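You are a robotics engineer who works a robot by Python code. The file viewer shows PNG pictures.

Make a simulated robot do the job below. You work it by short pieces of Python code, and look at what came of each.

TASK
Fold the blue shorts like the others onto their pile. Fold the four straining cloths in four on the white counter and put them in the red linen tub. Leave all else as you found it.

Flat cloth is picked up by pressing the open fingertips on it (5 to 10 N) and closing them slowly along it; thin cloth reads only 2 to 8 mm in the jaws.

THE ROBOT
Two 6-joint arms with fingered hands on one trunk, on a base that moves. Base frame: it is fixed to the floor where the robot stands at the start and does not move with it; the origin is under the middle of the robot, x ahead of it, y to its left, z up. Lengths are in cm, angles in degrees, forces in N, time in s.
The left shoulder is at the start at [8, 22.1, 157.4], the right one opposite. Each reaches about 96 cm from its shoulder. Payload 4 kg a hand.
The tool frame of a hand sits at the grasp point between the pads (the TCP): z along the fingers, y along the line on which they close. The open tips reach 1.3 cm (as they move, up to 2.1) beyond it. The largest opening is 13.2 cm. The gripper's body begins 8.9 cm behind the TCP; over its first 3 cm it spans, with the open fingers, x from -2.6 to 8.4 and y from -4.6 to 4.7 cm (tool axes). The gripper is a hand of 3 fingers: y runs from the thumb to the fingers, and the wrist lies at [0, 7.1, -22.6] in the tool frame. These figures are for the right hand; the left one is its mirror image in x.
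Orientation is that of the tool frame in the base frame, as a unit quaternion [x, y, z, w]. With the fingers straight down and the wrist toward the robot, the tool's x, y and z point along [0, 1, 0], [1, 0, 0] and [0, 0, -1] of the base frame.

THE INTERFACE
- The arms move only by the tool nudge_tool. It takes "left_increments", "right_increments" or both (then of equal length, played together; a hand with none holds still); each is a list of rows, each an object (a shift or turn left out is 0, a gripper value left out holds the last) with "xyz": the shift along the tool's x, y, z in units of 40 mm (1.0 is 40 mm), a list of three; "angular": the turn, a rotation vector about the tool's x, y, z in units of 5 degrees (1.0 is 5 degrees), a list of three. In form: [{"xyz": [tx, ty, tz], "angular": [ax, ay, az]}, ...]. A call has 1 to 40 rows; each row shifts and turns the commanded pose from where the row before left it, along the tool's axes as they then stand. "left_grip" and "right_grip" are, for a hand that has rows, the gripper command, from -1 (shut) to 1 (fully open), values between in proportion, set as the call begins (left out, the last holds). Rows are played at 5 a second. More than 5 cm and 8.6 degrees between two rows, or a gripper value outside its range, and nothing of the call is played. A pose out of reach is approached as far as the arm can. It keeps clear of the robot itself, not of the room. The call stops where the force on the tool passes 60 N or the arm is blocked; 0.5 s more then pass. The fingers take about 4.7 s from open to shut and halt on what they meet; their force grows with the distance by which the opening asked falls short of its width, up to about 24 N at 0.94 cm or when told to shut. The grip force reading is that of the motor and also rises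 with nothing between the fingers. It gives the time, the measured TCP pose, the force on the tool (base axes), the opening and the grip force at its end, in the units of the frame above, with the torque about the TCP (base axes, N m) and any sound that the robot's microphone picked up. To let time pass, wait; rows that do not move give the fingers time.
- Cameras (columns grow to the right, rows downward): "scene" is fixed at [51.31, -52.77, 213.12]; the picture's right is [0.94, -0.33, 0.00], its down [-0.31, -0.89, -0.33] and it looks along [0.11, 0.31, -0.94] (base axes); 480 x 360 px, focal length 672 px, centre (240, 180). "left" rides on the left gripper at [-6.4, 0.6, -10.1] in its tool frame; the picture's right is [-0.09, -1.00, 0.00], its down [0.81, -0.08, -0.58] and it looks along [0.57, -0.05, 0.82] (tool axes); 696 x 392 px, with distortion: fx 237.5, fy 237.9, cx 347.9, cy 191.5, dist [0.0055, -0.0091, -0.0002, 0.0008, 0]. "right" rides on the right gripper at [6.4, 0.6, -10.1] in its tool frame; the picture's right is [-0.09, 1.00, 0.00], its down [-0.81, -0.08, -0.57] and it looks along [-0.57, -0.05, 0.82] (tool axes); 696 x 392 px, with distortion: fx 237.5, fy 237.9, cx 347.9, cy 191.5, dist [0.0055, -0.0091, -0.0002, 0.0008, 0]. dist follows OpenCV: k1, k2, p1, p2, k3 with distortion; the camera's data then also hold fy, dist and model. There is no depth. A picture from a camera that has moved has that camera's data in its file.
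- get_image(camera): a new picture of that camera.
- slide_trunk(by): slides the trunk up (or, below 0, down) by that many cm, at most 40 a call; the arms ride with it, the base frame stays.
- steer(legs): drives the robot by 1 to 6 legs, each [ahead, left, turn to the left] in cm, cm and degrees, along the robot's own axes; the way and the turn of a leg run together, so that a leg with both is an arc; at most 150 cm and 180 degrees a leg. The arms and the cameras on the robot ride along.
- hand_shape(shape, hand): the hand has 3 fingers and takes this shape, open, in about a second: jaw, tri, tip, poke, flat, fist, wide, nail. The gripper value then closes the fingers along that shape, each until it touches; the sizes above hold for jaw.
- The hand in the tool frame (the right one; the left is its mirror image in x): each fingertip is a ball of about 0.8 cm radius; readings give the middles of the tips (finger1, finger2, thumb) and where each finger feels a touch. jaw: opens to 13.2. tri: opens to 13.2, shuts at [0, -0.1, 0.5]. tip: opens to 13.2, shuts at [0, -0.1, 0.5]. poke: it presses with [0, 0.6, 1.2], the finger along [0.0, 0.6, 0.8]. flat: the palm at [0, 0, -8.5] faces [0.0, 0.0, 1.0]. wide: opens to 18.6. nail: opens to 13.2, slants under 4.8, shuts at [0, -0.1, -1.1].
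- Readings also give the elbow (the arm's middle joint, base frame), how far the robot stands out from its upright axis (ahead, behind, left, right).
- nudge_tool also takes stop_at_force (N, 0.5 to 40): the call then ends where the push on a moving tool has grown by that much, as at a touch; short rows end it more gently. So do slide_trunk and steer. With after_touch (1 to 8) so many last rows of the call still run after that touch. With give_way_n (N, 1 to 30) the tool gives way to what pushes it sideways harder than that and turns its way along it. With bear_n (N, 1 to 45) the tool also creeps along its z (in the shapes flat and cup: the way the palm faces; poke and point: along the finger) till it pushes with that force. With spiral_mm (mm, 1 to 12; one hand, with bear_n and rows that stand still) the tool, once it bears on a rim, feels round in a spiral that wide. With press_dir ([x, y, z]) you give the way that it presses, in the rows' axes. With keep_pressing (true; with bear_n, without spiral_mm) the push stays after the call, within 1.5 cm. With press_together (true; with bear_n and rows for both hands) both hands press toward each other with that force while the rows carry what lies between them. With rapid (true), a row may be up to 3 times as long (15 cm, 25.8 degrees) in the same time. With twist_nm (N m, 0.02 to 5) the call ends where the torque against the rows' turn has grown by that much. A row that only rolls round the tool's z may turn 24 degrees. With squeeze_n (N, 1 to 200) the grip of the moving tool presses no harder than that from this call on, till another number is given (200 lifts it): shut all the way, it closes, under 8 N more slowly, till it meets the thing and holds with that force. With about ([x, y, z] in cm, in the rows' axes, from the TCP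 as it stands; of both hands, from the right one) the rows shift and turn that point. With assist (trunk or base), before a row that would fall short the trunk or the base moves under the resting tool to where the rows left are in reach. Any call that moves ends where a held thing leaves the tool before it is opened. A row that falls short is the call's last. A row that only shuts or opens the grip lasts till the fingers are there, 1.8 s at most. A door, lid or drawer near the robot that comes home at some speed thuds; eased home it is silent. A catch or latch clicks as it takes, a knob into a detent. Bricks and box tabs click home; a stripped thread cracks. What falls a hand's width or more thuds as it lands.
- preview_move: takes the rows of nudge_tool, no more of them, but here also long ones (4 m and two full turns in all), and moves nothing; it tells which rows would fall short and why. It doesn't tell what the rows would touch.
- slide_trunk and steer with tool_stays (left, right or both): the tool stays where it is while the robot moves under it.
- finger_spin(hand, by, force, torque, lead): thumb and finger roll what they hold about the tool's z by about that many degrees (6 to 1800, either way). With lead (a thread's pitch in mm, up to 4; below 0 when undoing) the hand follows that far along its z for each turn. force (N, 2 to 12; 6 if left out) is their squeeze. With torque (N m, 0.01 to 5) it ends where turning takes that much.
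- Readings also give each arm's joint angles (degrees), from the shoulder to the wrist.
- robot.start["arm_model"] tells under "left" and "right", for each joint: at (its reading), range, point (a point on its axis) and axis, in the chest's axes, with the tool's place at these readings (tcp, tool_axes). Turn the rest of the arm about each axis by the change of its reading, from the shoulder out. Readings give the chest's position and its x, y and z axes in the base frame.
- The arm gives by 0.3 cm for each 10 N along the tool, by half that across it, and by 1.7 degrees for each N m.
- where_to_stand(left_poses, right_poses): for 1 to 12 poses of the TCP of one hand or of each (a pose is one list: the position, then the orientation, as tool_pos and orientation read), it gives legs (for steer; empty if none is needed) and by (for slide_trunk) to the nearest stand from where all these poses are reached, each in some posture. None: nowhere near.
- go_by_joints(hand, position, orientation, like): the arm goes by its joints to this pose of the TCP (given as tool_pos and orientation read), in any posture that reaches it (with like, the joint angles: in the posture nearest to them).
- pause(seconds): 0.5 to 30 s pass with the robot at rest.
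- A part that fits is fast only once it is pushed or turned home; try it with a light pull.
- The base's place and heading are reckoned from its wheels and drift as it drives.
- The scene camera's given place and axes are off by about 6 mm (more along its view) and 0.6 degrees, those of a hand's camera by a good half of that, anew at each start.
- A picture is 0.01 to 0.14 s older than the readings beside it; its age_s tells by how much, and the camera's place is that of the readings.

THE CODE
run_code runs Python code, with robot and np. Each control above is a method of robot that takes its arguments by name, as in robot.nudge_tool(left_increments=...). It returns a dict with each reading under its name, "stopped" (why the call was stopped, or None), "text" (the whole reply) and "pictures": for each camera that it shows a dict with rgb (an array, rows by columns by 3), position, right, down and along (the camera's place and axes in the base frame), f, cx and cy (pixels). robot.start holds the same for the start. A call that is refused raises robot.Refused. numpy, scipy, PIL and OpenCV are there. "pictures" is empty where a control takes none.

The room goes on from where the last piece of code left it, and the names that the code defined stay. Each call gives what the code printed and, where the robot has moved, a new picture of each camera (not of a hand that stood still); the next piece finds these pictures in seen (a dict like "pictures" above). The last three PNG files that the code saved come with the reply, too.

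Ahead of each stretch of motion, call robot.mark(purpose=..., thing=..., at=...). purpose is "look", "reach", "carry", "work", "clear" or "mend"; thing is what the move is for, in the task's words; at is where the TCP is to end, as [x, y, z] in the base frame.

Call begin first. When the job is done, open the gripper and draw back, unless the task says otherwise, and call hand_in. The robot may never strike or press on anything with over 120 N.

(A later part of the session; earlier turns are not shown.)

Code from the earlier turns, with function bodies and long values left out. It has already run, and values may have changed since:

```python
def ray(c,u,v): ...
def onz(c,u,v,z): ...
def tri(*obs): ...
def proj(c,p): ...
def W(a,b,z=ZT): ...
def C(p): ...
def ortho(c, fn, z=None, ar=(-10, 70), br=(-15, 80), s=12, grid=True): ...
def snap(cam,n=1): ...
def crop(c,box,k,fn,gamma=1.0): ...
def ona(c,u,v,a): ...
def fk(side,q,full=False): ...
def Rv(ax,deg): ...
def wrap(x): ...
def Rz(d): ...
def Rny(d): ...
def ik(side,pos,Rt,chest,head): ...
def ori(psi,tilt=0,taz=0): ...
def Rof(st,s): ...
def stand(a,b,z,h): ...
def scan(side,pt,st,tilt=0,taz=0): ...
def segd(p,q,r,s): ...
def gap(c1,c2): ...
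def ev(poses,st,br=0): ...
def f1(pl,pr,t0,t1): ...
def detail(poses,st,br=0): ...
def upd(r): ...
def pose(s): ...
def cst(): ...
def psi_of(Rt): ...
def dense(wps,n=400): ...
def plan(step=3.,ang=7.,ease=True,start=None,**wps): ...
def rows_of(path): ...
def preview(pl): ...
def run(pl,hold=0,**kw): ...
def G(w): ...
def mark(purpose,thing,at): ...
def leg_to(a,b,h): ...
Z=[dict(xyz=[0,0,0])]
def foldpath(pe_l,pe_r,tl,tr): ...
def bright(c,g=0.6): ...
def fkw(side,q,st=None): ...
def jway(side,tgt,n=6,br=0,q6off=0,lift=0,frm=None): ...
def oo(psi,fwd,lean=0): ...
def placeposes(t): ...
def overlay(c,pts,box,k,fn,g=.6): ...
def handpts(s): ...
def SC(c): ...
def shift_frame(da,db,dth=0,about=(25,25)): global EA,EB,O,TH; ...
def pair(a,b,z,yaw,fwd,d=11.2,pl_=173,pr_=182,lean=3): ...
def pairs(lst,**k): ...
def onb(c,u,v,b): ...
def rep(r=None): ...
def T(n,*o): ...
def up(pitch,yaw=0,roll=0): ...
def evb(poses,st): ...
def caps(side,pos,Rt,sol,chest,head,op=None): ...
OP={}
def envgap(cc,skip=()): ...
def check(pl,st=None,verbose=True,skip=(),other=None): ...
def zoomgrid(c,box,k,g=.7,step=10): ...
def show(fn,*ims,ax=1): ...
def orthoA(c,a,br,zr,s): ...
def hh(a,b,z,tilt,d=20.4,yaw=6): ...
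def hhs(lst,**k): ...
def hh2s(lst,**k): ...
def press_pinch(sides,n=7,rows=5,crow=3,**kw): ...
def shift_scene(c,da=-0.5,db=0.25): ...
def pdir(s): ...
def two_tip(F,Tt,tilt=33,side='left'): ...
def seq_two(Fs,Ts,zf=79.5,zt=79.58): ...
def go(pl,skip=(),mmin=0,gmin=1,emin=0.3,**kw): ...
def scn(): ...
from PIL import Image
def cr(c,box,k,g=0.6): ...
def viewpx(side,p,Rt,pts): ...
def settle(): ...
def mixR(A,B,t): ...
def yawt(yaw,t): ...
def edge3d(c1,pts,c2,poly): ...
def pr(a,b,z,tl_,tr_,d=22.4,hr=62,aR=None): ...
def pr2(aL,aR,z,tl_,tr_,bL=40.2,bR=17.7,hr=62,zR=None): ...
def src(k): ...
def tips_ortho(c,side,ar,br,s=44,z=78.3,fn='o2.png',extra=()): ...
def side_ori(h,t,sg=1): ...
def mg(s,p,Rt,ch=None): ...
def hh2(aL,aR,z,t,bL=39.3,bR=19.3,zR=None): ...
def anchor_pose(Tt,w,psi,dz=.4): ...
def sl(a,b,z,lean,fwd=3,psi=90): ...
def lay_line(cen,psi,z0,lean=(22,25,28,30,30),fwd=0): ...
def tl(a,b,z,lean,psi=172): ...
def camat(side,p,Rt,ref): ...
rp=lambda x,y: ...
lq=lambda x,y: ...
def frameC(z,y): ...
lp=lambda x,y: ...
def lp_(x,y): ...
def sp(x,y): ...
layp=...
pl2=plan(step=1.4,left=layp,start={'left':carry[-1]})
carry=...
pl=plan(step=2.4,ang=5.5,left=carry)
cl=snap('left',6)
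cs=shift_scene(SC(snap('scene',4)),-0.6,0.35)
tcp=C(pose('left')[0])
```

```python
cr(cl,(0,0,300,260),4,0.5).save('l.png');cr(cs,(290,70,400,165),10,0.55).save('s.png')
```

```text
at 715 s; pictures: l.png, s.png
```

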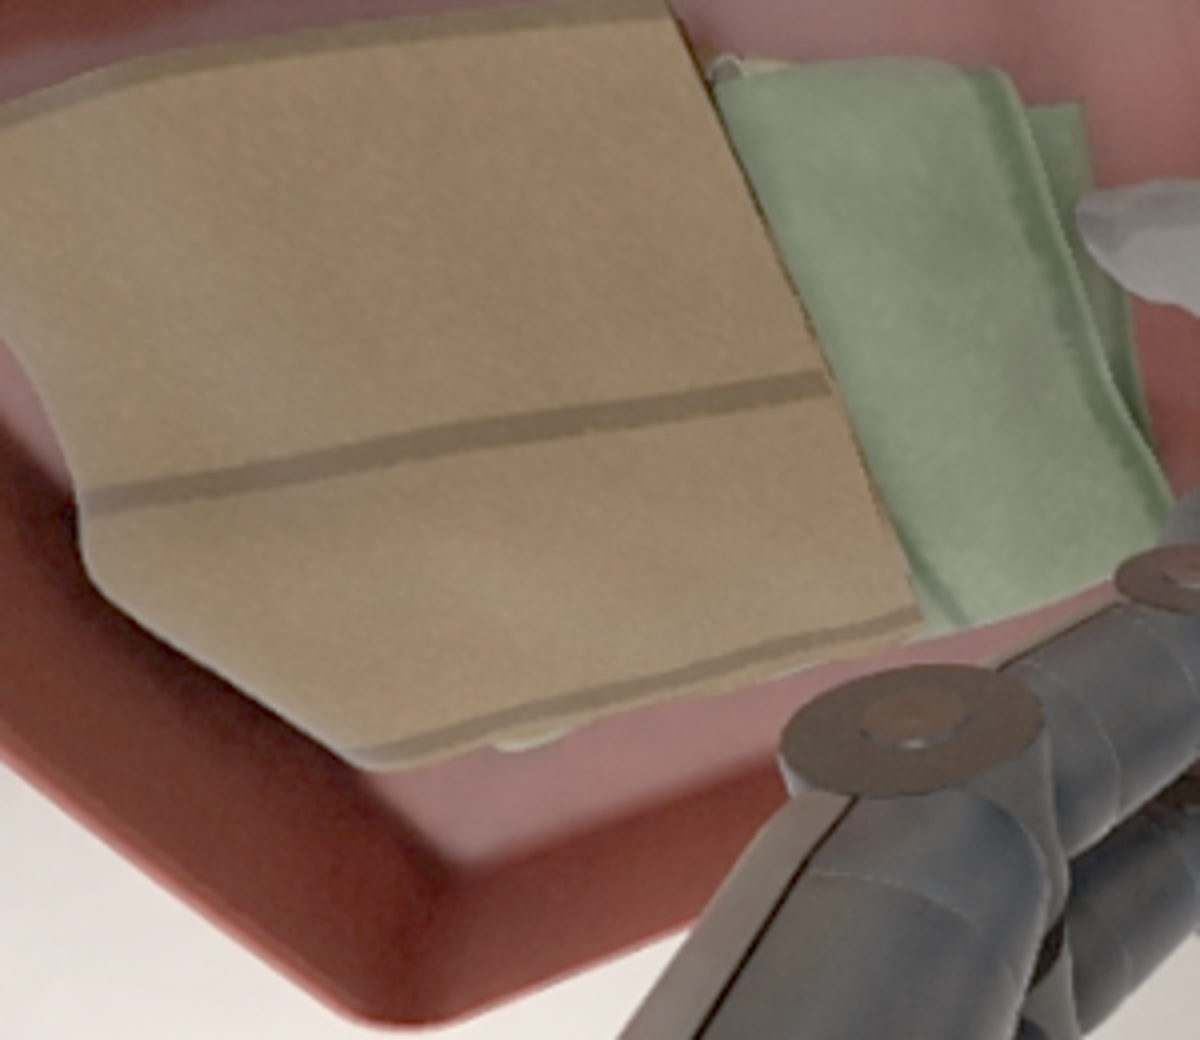

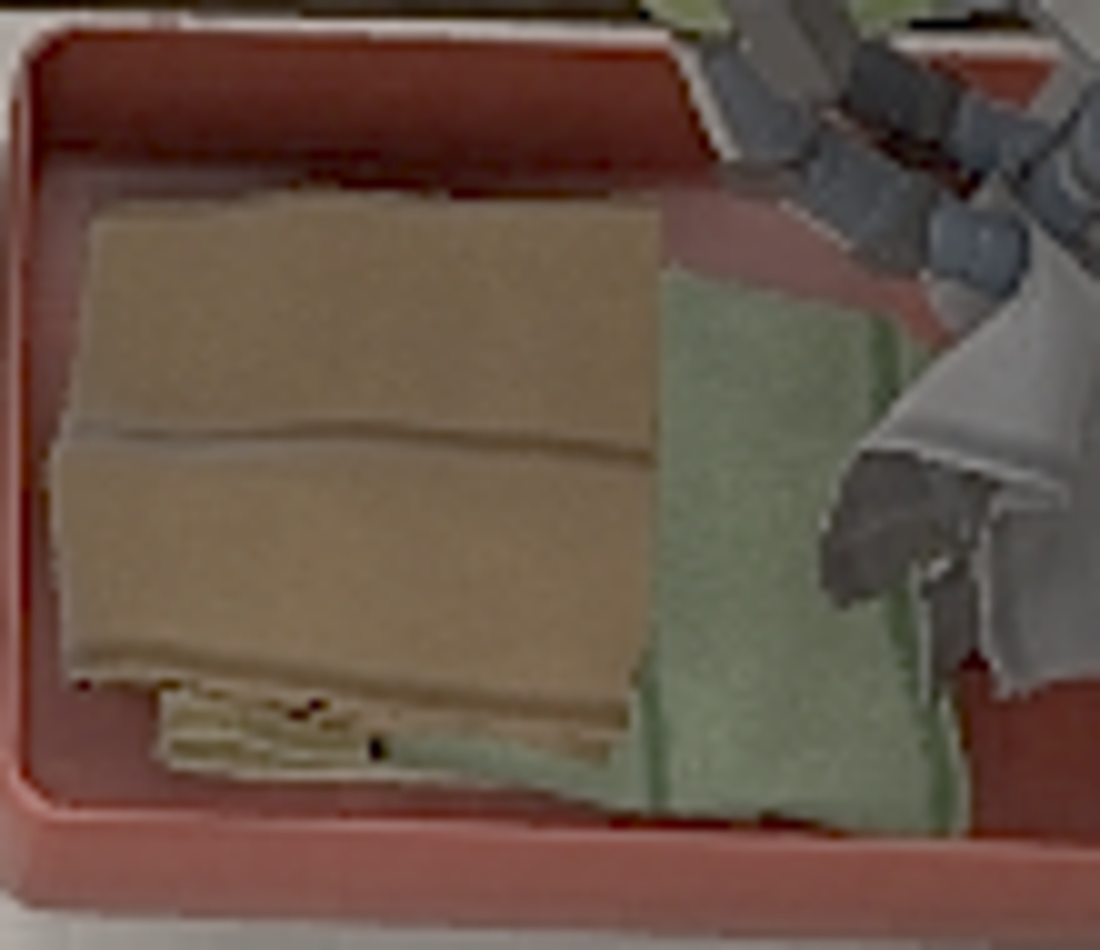

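```python
L_=lambda x,y:(cl,x/4-0.5,y/4-0.5)
S_=lambda x,y:(cs,290+x/10-0.5,70+y/10-0.5)
T('brown stripe far',L_(830,380),S_(655,460))
T('brown stripe near',L_(82,505),S_(62,432))
T('brown hem far',L_(915,615),S_(628,718))
T('brown hem near',L_(350,755),S_(72,660))
T('green top corner',L_(985,72),S_(880,318))
T('rim corner',L_(385,1028),S_(22,805))
for x,y in [(1083,100),(1000,70),(1045,200),(1100,380),(1165,500)]:
    print([np.round(C(onz(*L_(x,y),z)),1).tolist() for z in (79,80,81)])
for q in edge3d(cl,[(x/4-.5,y/4-.5) for x,y in [(250,478),(420,440),(600,415),(720,397)]],cs,[(290+x/10-.5,70+y/10-.5) for x,y in [(62,432),(200,438),(350,428),(500,442),(655,460)]]): print(q)
```

```text
brown stripe far [43.98 56.92 81.06] [0.4, 0.4]
brown stripe near [31.47 57.91 80.06] [0.29, 0.29]
brown hem far [43.29 51.09 80.52] [0.38, 0.38]
brown hem near [31.71 52.23 80.45] [0.14, 0.14]
green top corner [49.47 61.45 78.68] [0.41, 0.41]
rim corner [30.19 47.66 83.79] [0.36, 0.36]
[[50.9, 60.7, 79.0], [50.7, 60.8, 80.0], [50.4, 60.9, 81.0]]
[[49.3, 61.5, 79.0], [49.1, 61.6, 80.0], [49.0, 61.6, 81.0]]
[[49.4, 59.0, 79.0], [49.2, 59.2, 80.0], [49.1, 59.3, 81.0]]
[[49.4, 54.9, 79.0], [49.3, 55.3, 80.0], [49.1, 55.6, 81.0]]
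[[50.2, 51.4, 79.0], [50.0, 51.8, 80.0], [49.8, 52.2, 81.0]]
(array([33.56, 57.71, 79.88]), 0.0)
(array([36.38, 57.67, 80.23]), 0.01)
(array([39.43, 57.42, 80.8 ]), 0.0)
(array([41.52, 57.2 , 80.86]), 0.01)
at 715 s; pictures: none, as the robot has not moved
```

```python
wp=[tl(49.0,55.3,93.8,31,168),tl(48.0,55.4,91.9,33,168),tl(46.3,55.7,91.4,34,169),tl(44.0,56.2,91.0,35,169)]
pl=plan(step=1.2,left=wp)
mark('carry','folded grey straining cloth: lay it in the red linen tub',wp[-1][0])
r=go(pl,hold=2,emin=1.5)
cs=shift_scene(SC(snap('scene',3)),-0.6,0.35);cl=snap('left',5)
cr(cs,(330,65,430,165),9,0.55).save('s.png');cr(cl,(220,0,480,260),4,0.42).save('l.png')
```

```text
rows 9 margin {'left': (15.0, 1, 'j6')} jump {'left': 3} gap (31.9, 7) unreach [] 
   env {'left': (2.7, 'rail1', 8, 1)} qend {'left': [3, 17, 0, 84, 28, -29, 151]}
l C [44.02 56.13 91.  ] psi 169 z [ 0.56 -0.11 -0.82] F [-1.1  1.4 -0.5] w 0.0 gf 14.3 q [3.3, 16.7, 0.0, 84.8, 28.2, -29.9, 151.6]
r C [15.99  5.07 95.  ] psi -0 z [ 0.9   0.   -0.44] F [-0.1 -0.8 -1.2] w 5.97 gf 0.0 q [19.7, -20.1, 0.0, 134.5, 8.0, -91.9, -18.1]
t 717.5 chest [-30.96  35.07 137.24] head 0.1
at 718 s; pictures: scene, left, s.png, l.png
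```

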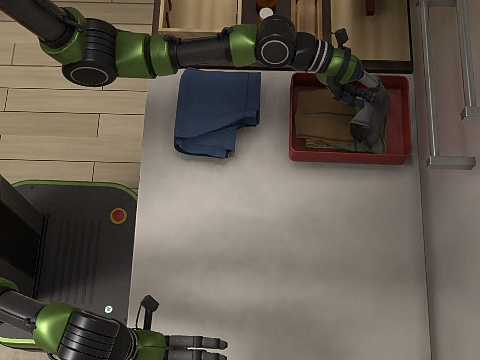

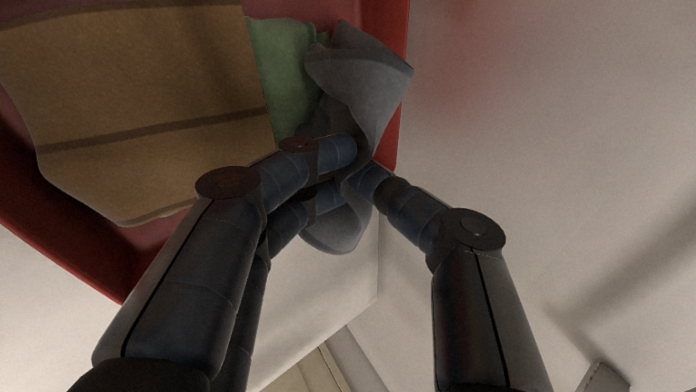

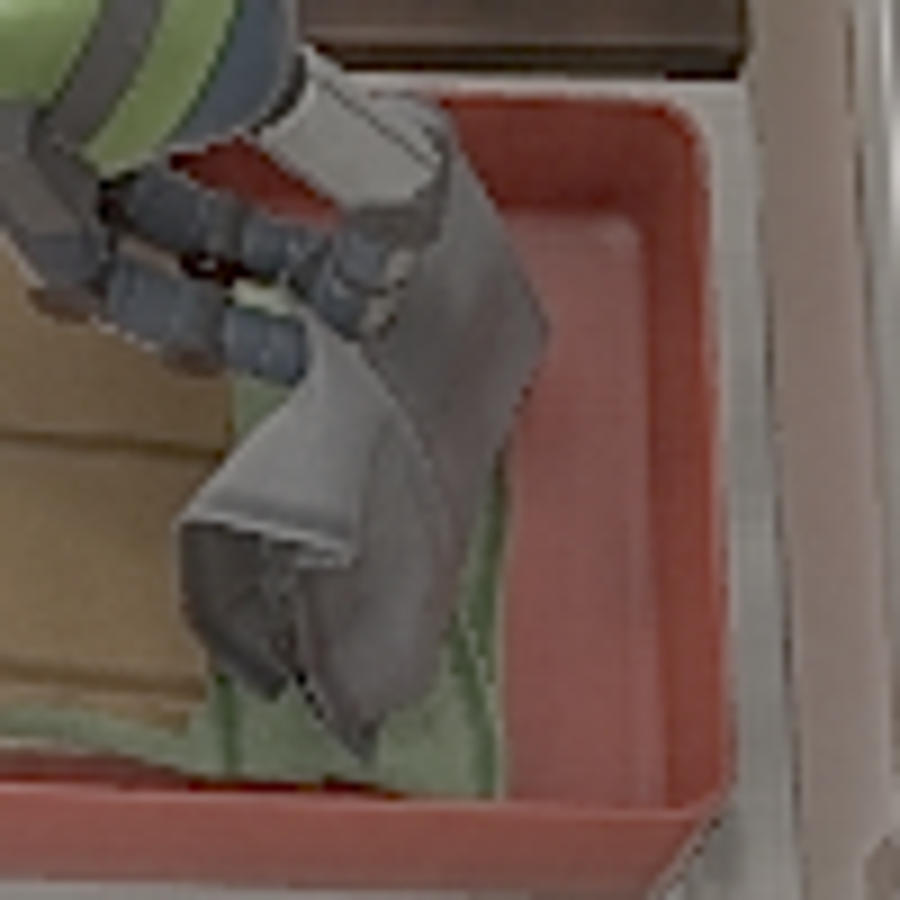

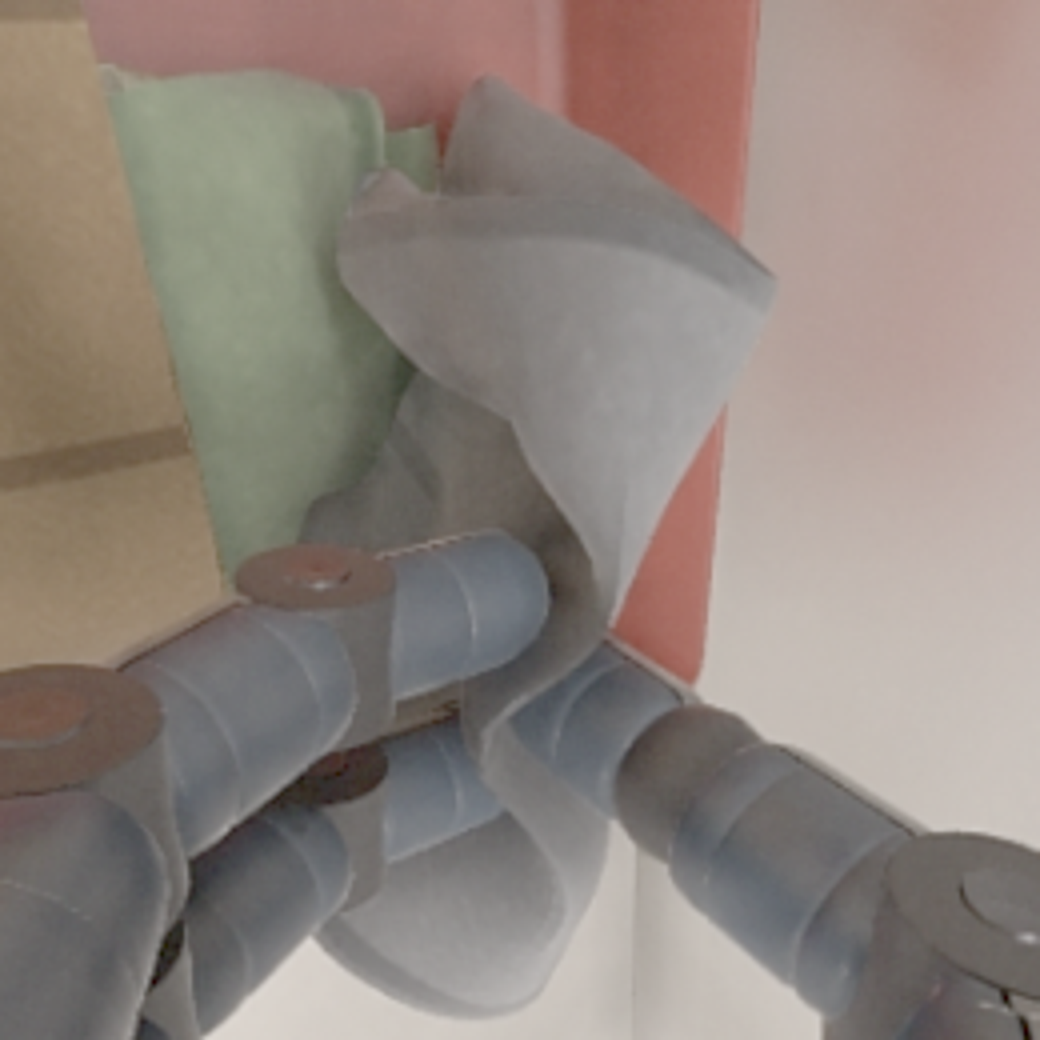

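```python
L_=lambda x,y:(cl,220+x/4-0.5,y/4-0.5)
S_=lambda x,y:(cs,330+x/9-0.5,65+y/9-0.5)
tcp=C(pose('left')[0])
def sh(nm,o,zs=(80,81,82,83)):
    print(nm,[(np.round(C(onz(*o,z)),1).tolist(),round(float(np.linalg.norm(C(onz(*o,z))-tcp)),1)) for z in zs])
sh('under tip',L_(385,170));sh('top tip L',L_(485,78));sh('top tip S',S_(548,335));sh('ridge',L_(410,385));sh('hem under L',L_(310,510))
sh('hem under S',S_(280,697));sh('hem top S',S_(368,760));sh('hem bulge',S_(187,620),(81,83,85))
T('top tip',L_(485,78),S_(548,335))
```

```text
under tip [([49.0, 60.4, 80.0], 12.8), ([48.5, 60.6, 81.0], 11.8), ([48.0, 60.7, 82.0], 10.9), ([47.5, 60.9, 83.0], 9.9)]
top tip L [([51.4, 61.6, 80.0], 14.3), ([50.8, 61.7, 81.0], 13.3), ([50.1, 61.8, 82.0], 12.3), ([49.5, 61.9, 83.0], 11.3)]
top tip S [([52.4, 60.8, 80.0], 14.6), ([52.2, 60.3, 81.0], 13.5), ([51.9, 59.8, 82.0], 12.5), ([51.7, 59.3, 83.0], 11.5)]
ridge [([49.0, 56.4, 80.0], 12.1), ([48.4, 56.8, 81.0], 10.9), ([47.9, 57.1, 82.0], 9.9), ([47.4, 57.5, 83.0], 8.8)]
hem under L [([46.1, 54.4, 80.0], 11.3), ([45.7, 54.9, 81.0], 10.2), ([45.3, 55.4, 82.0], 9.1), ([45.0, 55.9, 83.0], 8.1)]
hem under S [([45.5, 51.1, 80.0], 12.2), ([45.3, 50.7, 81.0], 11.5), ([45.2, 50.3, 82.0], 10.8), ([45.0, 49.9, 83.0], 10.2)]
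hem top S [([47.5, 49.5, 80.0], 13.3), ([47.3, 49.1, 81.0], 12.7), ([47.1, 48.7, 82.0], 12.1), ([46.9, 48.3, 83.0], 11.6)]
hem bulge [([43.2, 52.6, 81.0], 10.6), ([42.9, 51.8, 83.0], 9.2), ([42.5, 50.9, 85.0], 8.1)]
top tip [52.67 61.44 78.36] [0.16, 0.16]
at 718 s; pictures: none, as the robot has not moved
```

```python
wp=[tl(41.0,57.0,89.0,35,168),tl(38.7,57.7,86.8,34,167),tl(37.4,58.1,85.3,32,167),tl(37.1,58.2,84.6,31,167)]
pl=plan(step=1.2,left=wp)
mark('carry','folded grey straining cloth: lay it in the red linen tub',wp[-1][0])
r=go(pl,hold=2,emin=0.6)
cs=shift_scene(SC(snap('scene',3)),-0.6,0.35);cl=snap('left',5)
cr(cs,(295,60,405,170),9,0.55).save('s.png');cr(cl,(240,0,520,280),4,0.42).save('l.png')
```

```text
rows 10 margin {'left': (21.6, 1, 'j6')} jump {'left': 2} gap (31.8, 8) unreach [] 
   env {'left': (1.0, 'tubN', 4, 10)} qend {'left': [6, 8, 0, 87, 38, -31, 140]}
l C [37.04 58.21 84.58] psi 167 z [ 0.5  -0.11 -0.86] F [-0.8  1.1 -0.1] w 0.0 gf 14.1 q [6.9, 7.5, 0.0, 88.4, 38.0, -31.5, 139.5]
r C [16.    5.07 95.  ] psi -0 z [ 0.9   0.   -0.44] F [ 0.  -0.6 -1. ] w 5.97 gf 0.1 q [19.7, -20.1, 0.0, 134.5, 8.0, -92.0, -18.1]
t 720.4 chest [-30.99  35.07 137.24] head 0.1
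at 722 s; pictures: scene, left, s.png, l.png
```

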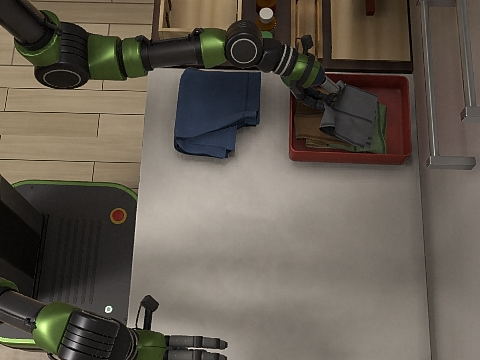

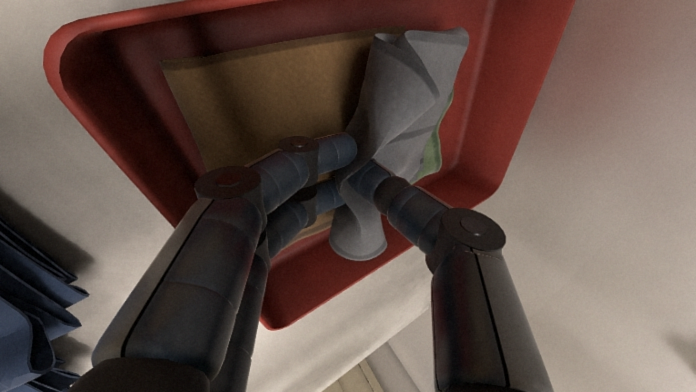

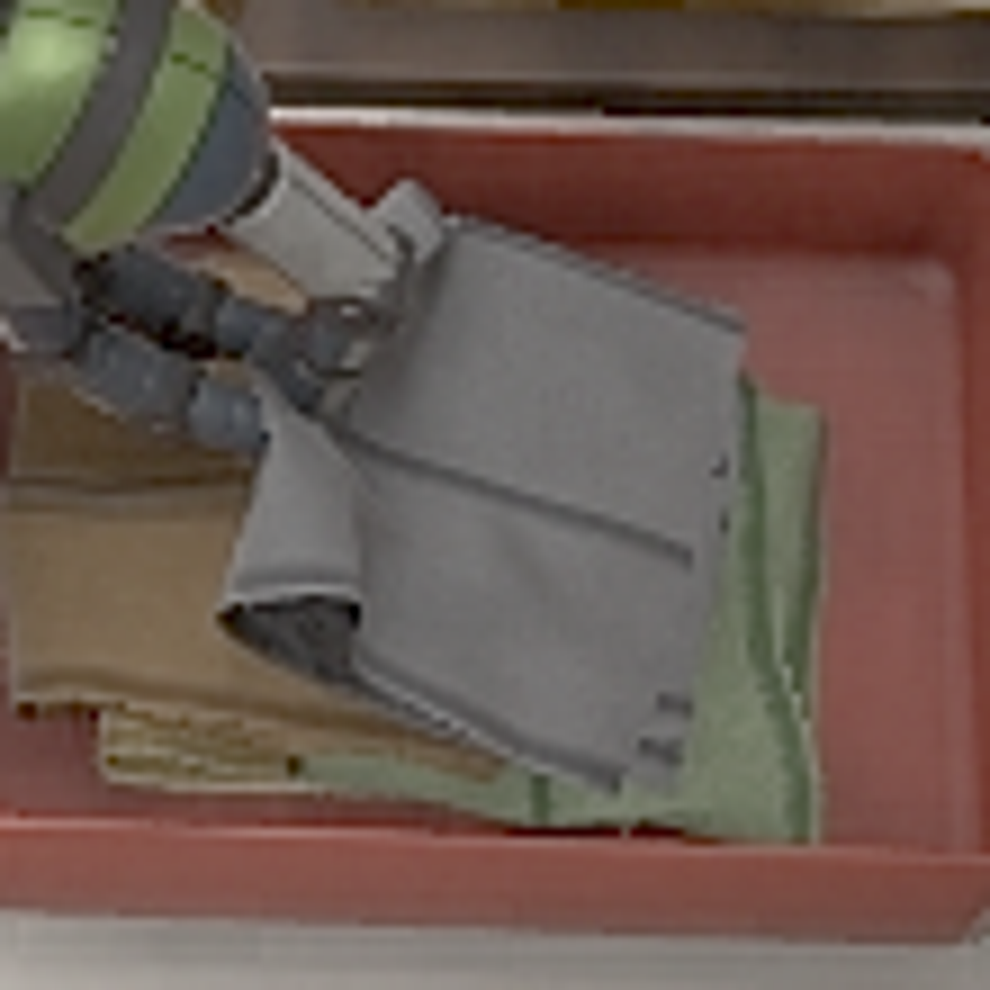

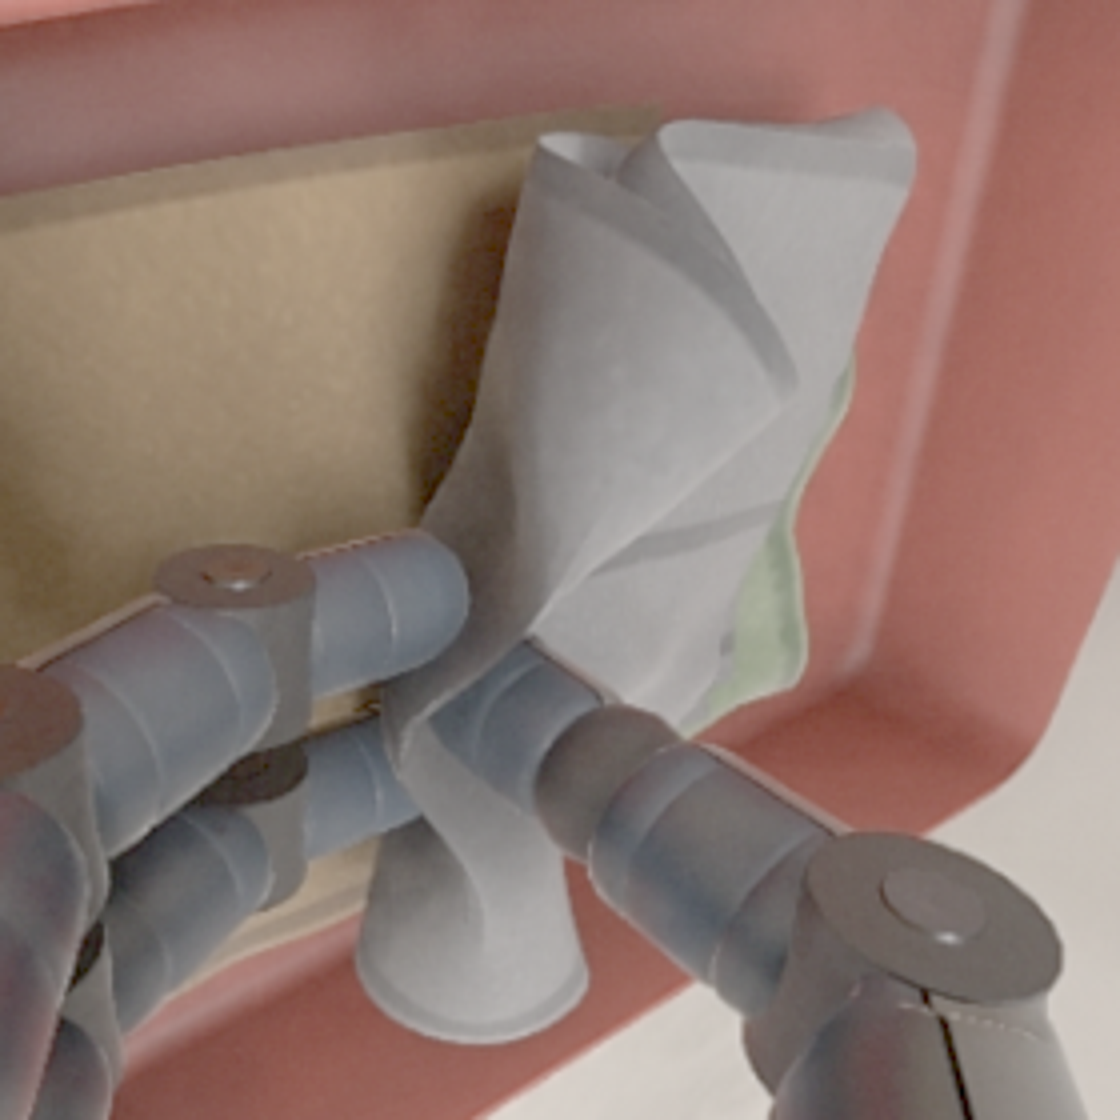

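```python
OP['left']=1.7
wp=[tl(36.4,58.3,85.4,31,167),tl(34.7,58.5,86.9,31,167),tl(33.1,58.3,89,29,165),tl(32,57.3,92.5,25,160)]
ply=plan(step=1.2,left=wp);m=check(ply)
mark('clear','grey straining cloth',wp[-1][0])
r0=upd(robot.nudge_tool(left_increments=Z*1,left_grip=G(1.2)));rep(r0)
ply=plan(step=1.2,left=wp)
if go(ply,mmin=1.5,emin=0.3,left_grip=G(1.7),hold=2):
    cs=shift_scene(SC(snap('scene',3)),-0.6,0.35);cl=snap('left',5)
    cr(cs,(295,60,405,170),9,0.55).save('s.png');cr(cl,(200,0,520,280),4,0.42).save('l.png')
```

```text
rows 10 margin {'left': (23.9, 10, 'j6')} jump {'left': 4} gap (31.7, 7) unreach [] 
   env {'left': (1.2, 'tubN', 4, 1)} qend {'left': [7, 6, 0, 106, 31, -54, 148]}
l C [37.03 58.21 84.58] psi 167 z [ 0.5  -0.11 -0.86] F [-0.9  1.2 -0.3] w 1.33 gf 0.0 q [6.9, 7.5, 0.0, 88.5, 37.9, -31.5, 139.5]
r C [16.    5.07 95.  ] psi -0 z [ 0.9   0.   -0.44] F [ 0.  -0.6 -0.9] w 5.97 gf 0.0 q [19.7, -20.1, 0.0, 134.5, 8.0, -92.0, -18.1]
t 723.4 chest [-31.    35.07 137.24] head 0.1
rows 10 margin {'left': (23.9, 10, 'j6')} jump {'left': 4} gap (31.7, 6) unreach [] 
   env {'left': (1.2, 'tubN', 4, 1)} qend {'left': [7, 6, 0, 106, 31, -54, 148]}
l C [32.05 57.35 92.55] psi 160 z [ 0.4  -0.14 -0.91] F [-0.6  1.1 -0.5] w 1.72 gf 0.0 q [8.1, 5.6, 0.0, 107.3, 31.1, -54.8, 148.2]
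r C [16.    5.07 95.  ] psi -0 z [ 0.9   0.   -0.44] F [-0.  -0.9 -0.7] w 5.97 gf 0.0 q [19.7, -20.1, 0.0, 134.5, 8.0, -92.0, -18.1]
t 725.9 chest [-31.    35.08 137.24] head 0.1
at 726 s; pictures: scene, left, s.png, l.png
```

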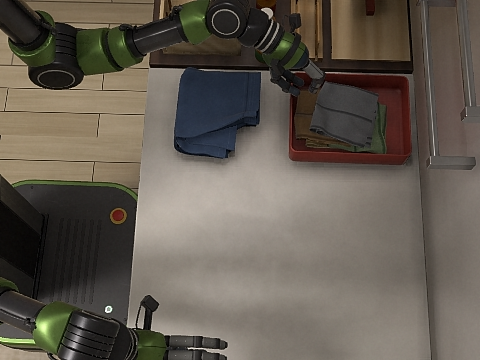

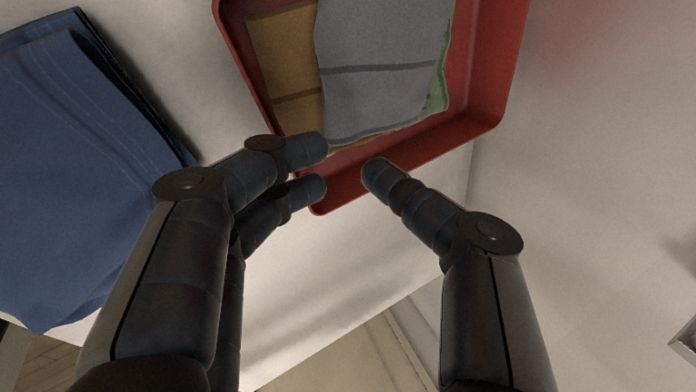

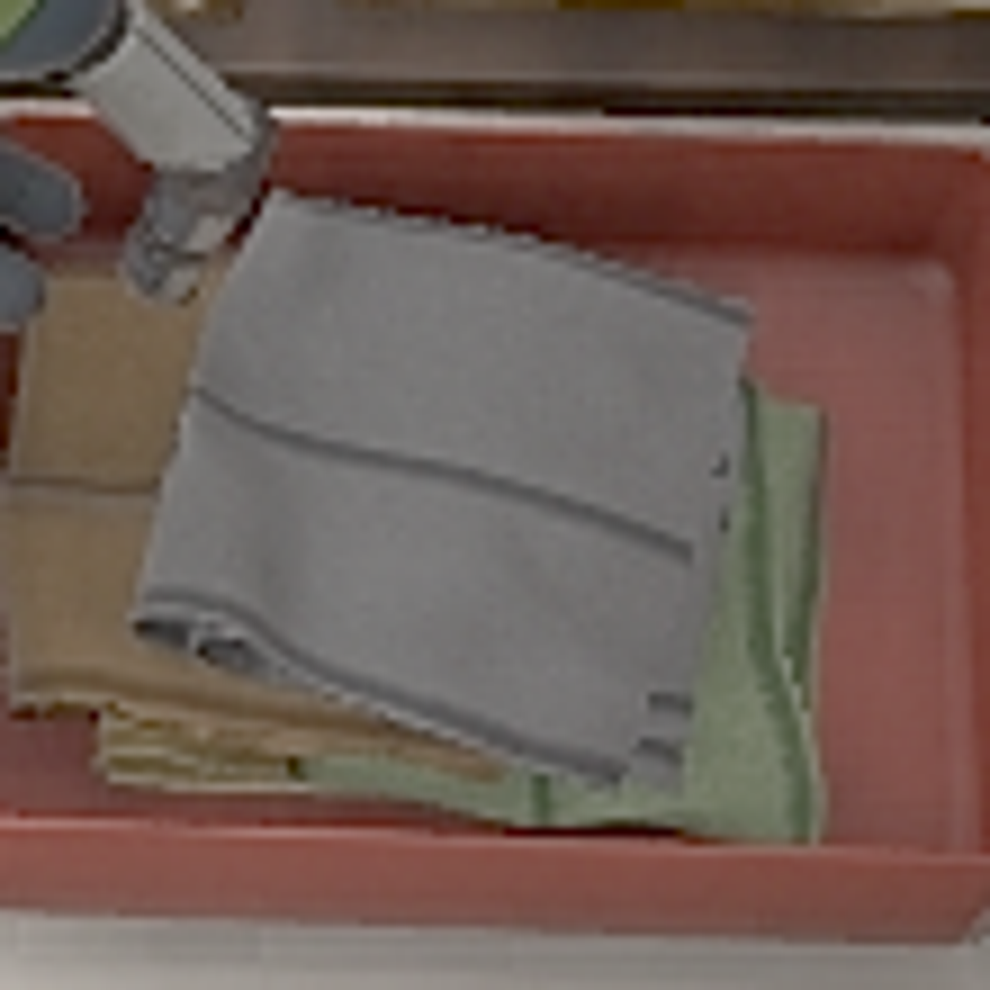

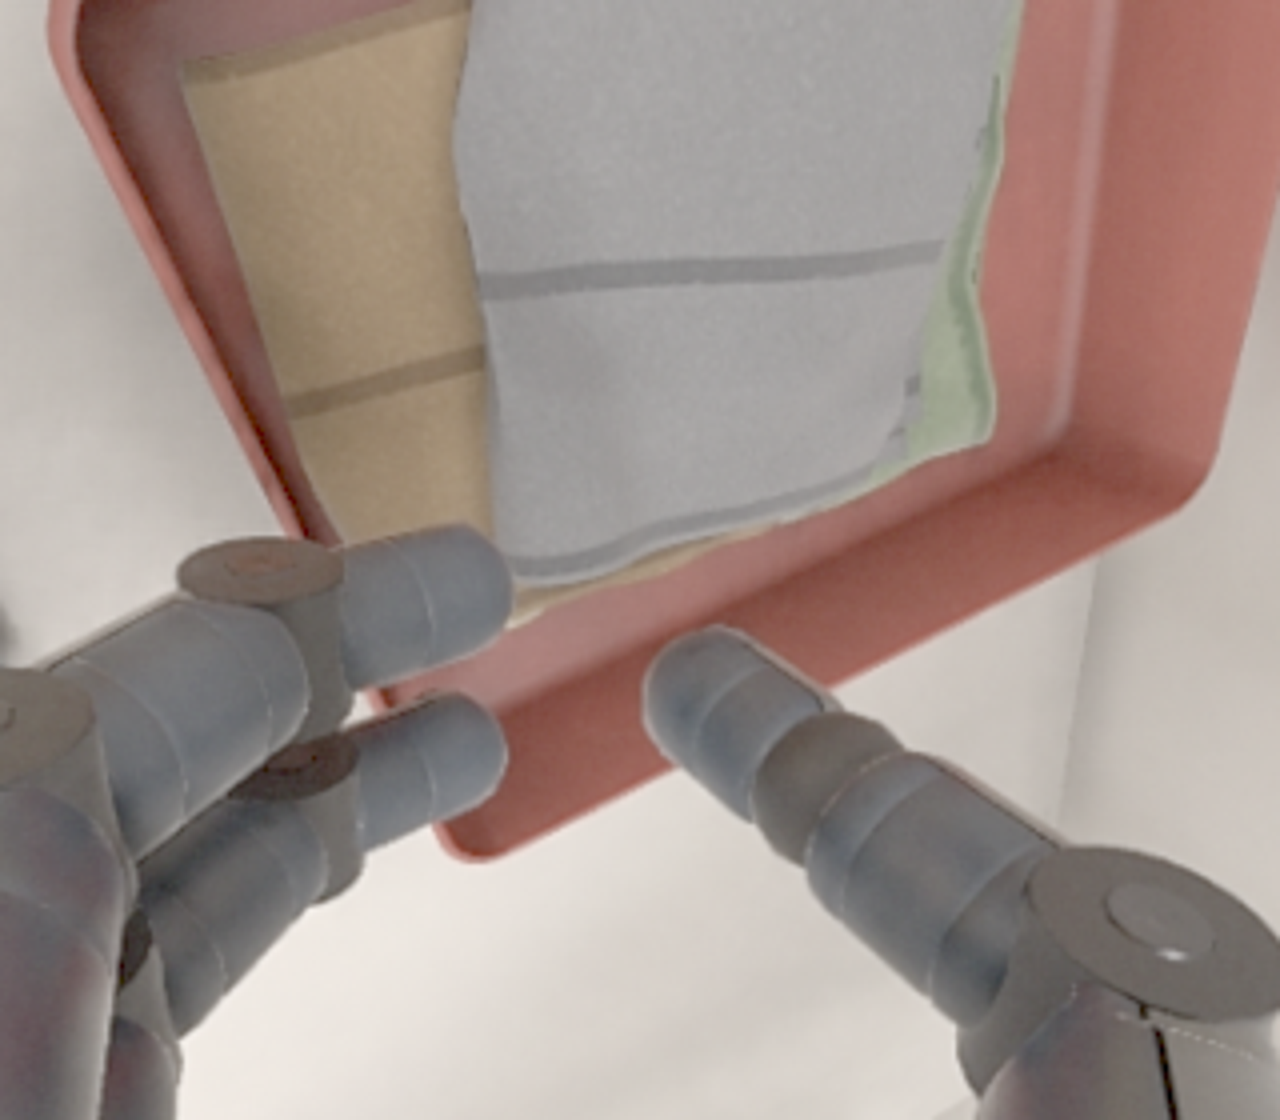

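```python
L_=lambda x,y:(cl,200+x/4-0.5,y/4-0.5)
S_=lambda x,y:(cs,295+x/9-0.5,60+y/9-0.5)
T('grey stripe fold',L_(480,288),S_(195,392))
T('grey stripe end',L_(940,250),S_(690,555))
T('grey hem end',L_(872,470),S_(622,778))
T('brown stripe near',L_(290,410),S_(8,482))
for q in edge3d(cl,[(200+x/4-.5,y/4-.5) for x,y in [(540,280),(620,272),(720,270),(820,266)]],cs,[(295+x/9-.5,60+y/9-.5) for x,y in [(195,392),(270,428),(340,452),(450,474),(570,510),(690,555)]]): print(q)
P=[C(onz(*S_(x,y),82)) for x,y in [(278,188),(750,305),(680,790),(132,622)]]
print(np.round(P,1),[round(float(np.linalg.norm(P[i]-P[(i+1)%4])),1) for i in range(4)])
OP['left']=6
wp=[tl(29,54,98,22,150),tl(23,47,103,22,135),tl(17,41,105,24,122)]
ply=plan(step=3,left=wp);check(ply)
```

```text
grey stripe fold [35.76 59.51 81.06] [0.29, 0.29]
grey stripe end [47.99 56.01 80.03] [0.0, 0.0]
grey hem end [46.18 50.38 79.48] [0.05, 0.05]
brown stripe near [31.36 58.02 79.15] [0.32, 0.32]
(array([36.76, 59.2 , 81.11]), 0.0)
(array([38.79, 58.59, 80.57]), 0.0)
(array([41.15, 57.89, 80.76]), 0.0)
(array([43.77, 57.14, 80.85]), 0.0)
[[38.  64.6 82. ]
 [49.3 61.7 82. ]
 [47.1 49.1 82. ]
 [34.3 53.1 82. ]] [11.7, 12.8, 13.4, 12.1]
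rows 11 margin {'left': (13.7, 11, 'j3')} jump {'left': 6} gap (26.5, 11) unreach [] 
   env {'left': (7.2, 'tubN', 7, 1)} qend {'left': [-6, 4, 0, 133, 46, -87, 147]}
at 726 s; pictures: none, as the robot has not moved
```

```python
wp=[tl(29,54,98,22,150),tl(24,46,102.5,22,133),tl(20.5,39.5,104,23,120)]
ply=plan(step=3,left=wp)
mark('clear','red linen tub with the folded straining cloths',wp[-1][0])
if go(ply,mmin=5,emin=2,left_grip=1,hold=4):
    cs=shift_scene(SC(snap('scene',4)),-0.6,0.35);cl=snap('left',3)
    cr(cs,(0,0,480,360),2,0.7).save('s.png');cr(cs,(160,55,430,175),5,0.6).save('s2.png');cr(cl,(0,0,696,392),2,0.6).save('l.png')
```

```text
rows 10 margin {'left': (21.6, 10, 'j3')} jump {'left': 6} gap (26.5, 10) unreach [] 
   env {'left': (7.3, 'tubN', 7, 1)} qend {'left': [-7, 9, 0, 125, 45, -86, 145]}
l C [ 20.53  39.51 104.07] psi 120 z [ 0.19 -0.34 -0.92] F [ 0.   0.5 -0.2] w 13.18 gf 0.1 q [-6.7, 8.6, 0.0, 126.3, 45.7, -87.0, 145.6]
r C [16.    5.04 95.  ] psi -0 z [ 0.9   0.   -0.44] F [-0.1 -1.1 -1.1] w 5.97 gf 0.0 q [19.7, -20.1, 0.0, 134.5, 8.0, -92.0, -18.1]
t 728.8 chest [-31.01  35.04 137.24] head 0.1
at 729 s; pictures: scene, left, s.png, s2.png, l.png
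```

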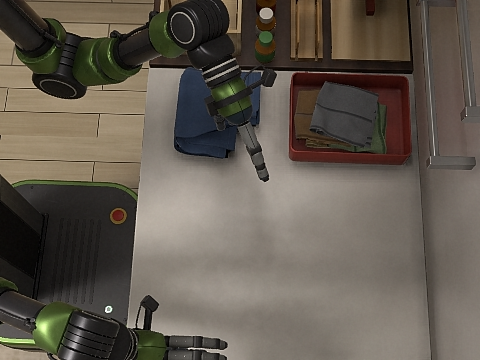

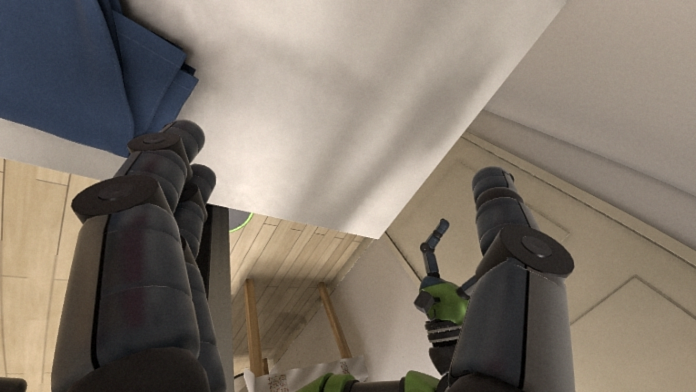

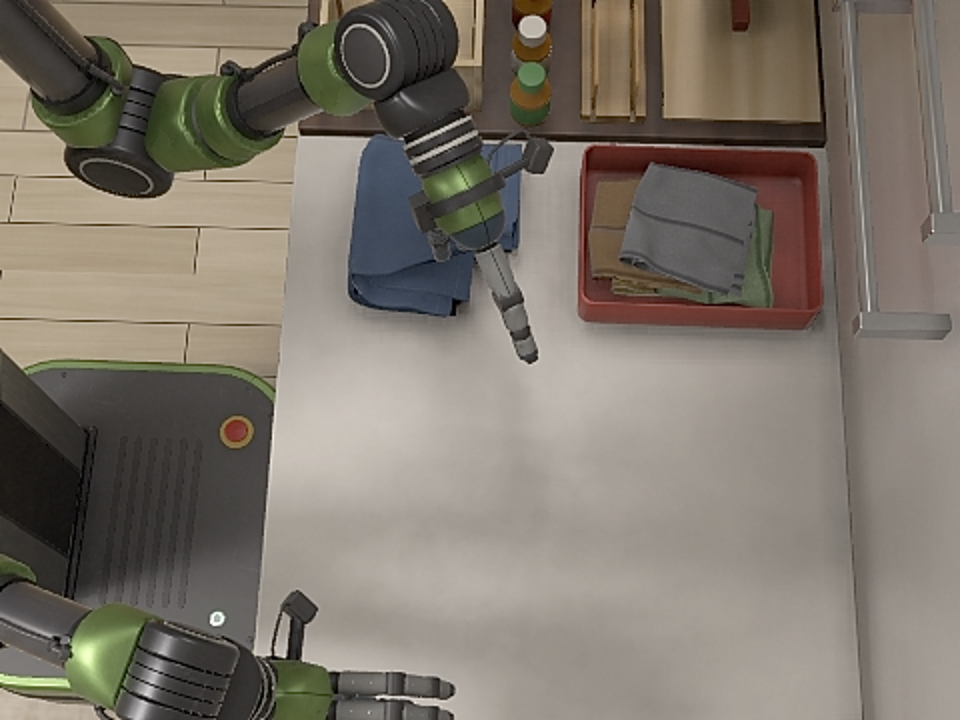

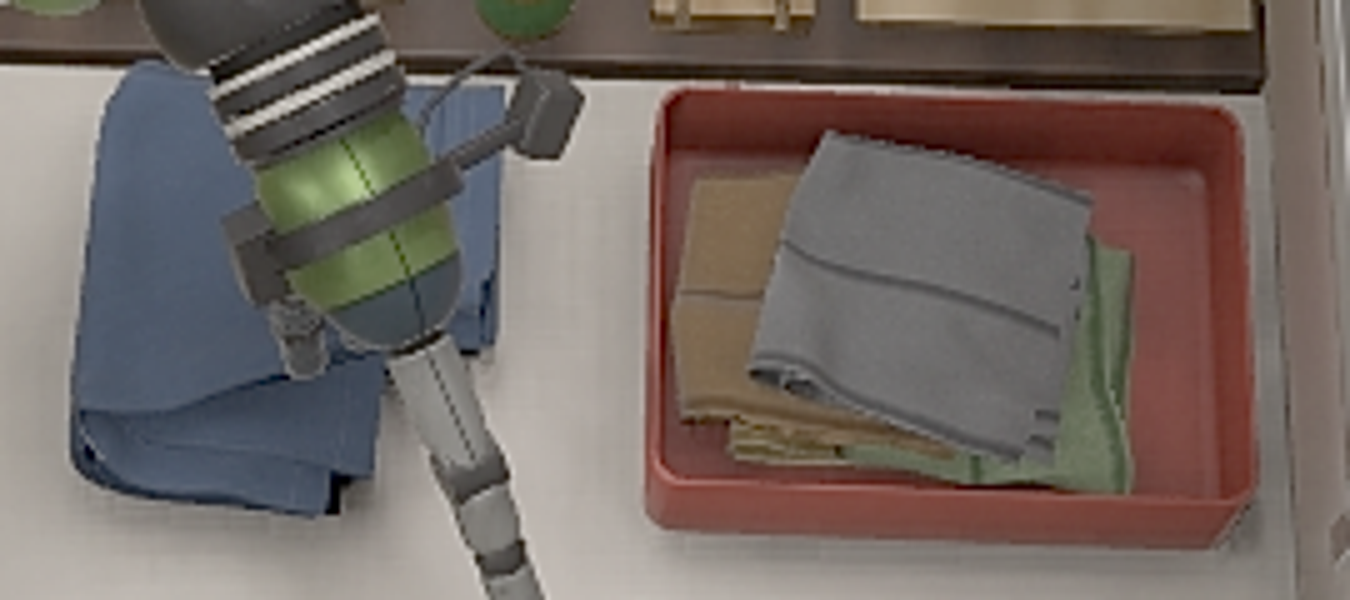

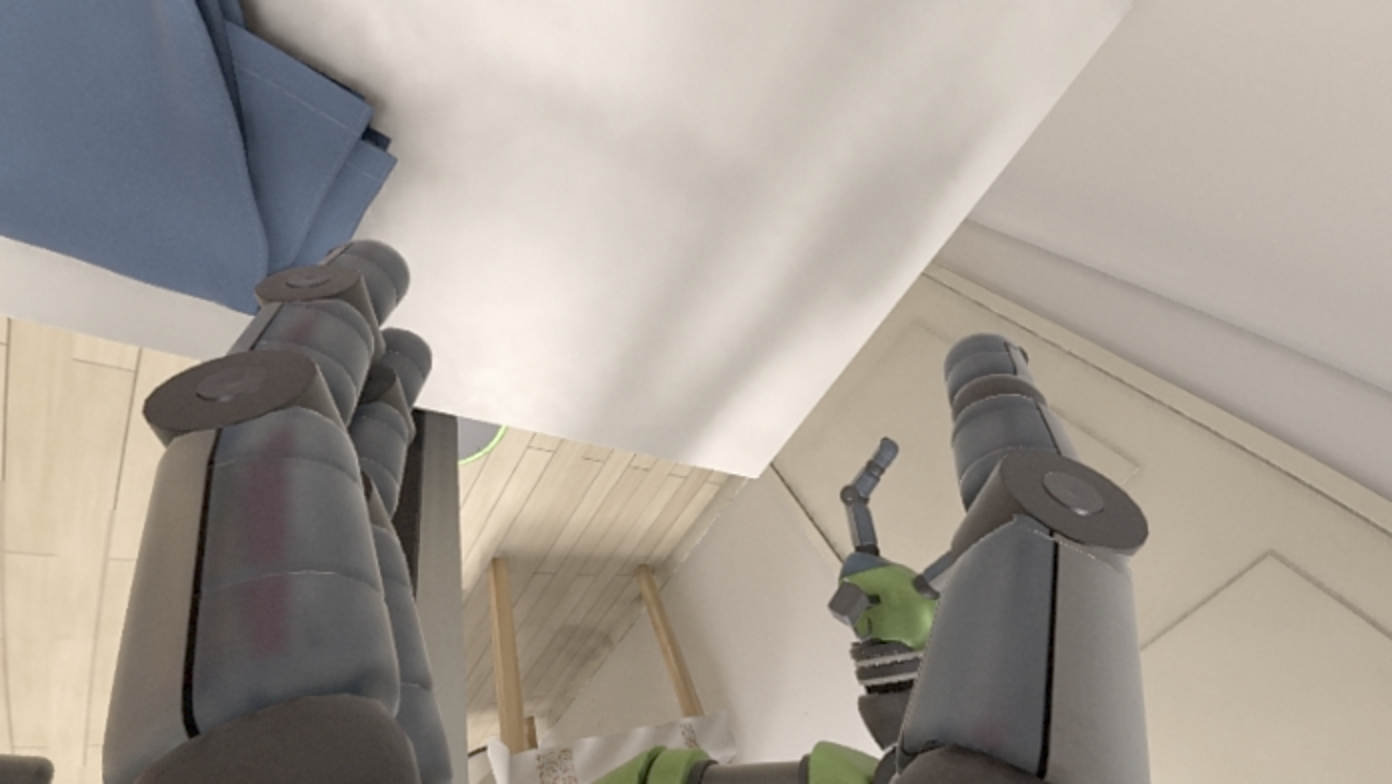

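```python
s0=robot.start['pictures']['scene']['rgb'];s1=snap('scene',3)['rgb']
Image.fromarray(np.hstack([s0,s1])).resize((1920,720),Image.BICUBIC).save('cmp.png')
d=np.abs(s0.astype(int)-s1.astype(int)).max(2).clip(0,80)*3
Image.fromarray(d.astype(np.uint8)).resize((960,720)).save('d.png')
```

```text
at 729 s; pictures: cmp.png, d.png
```

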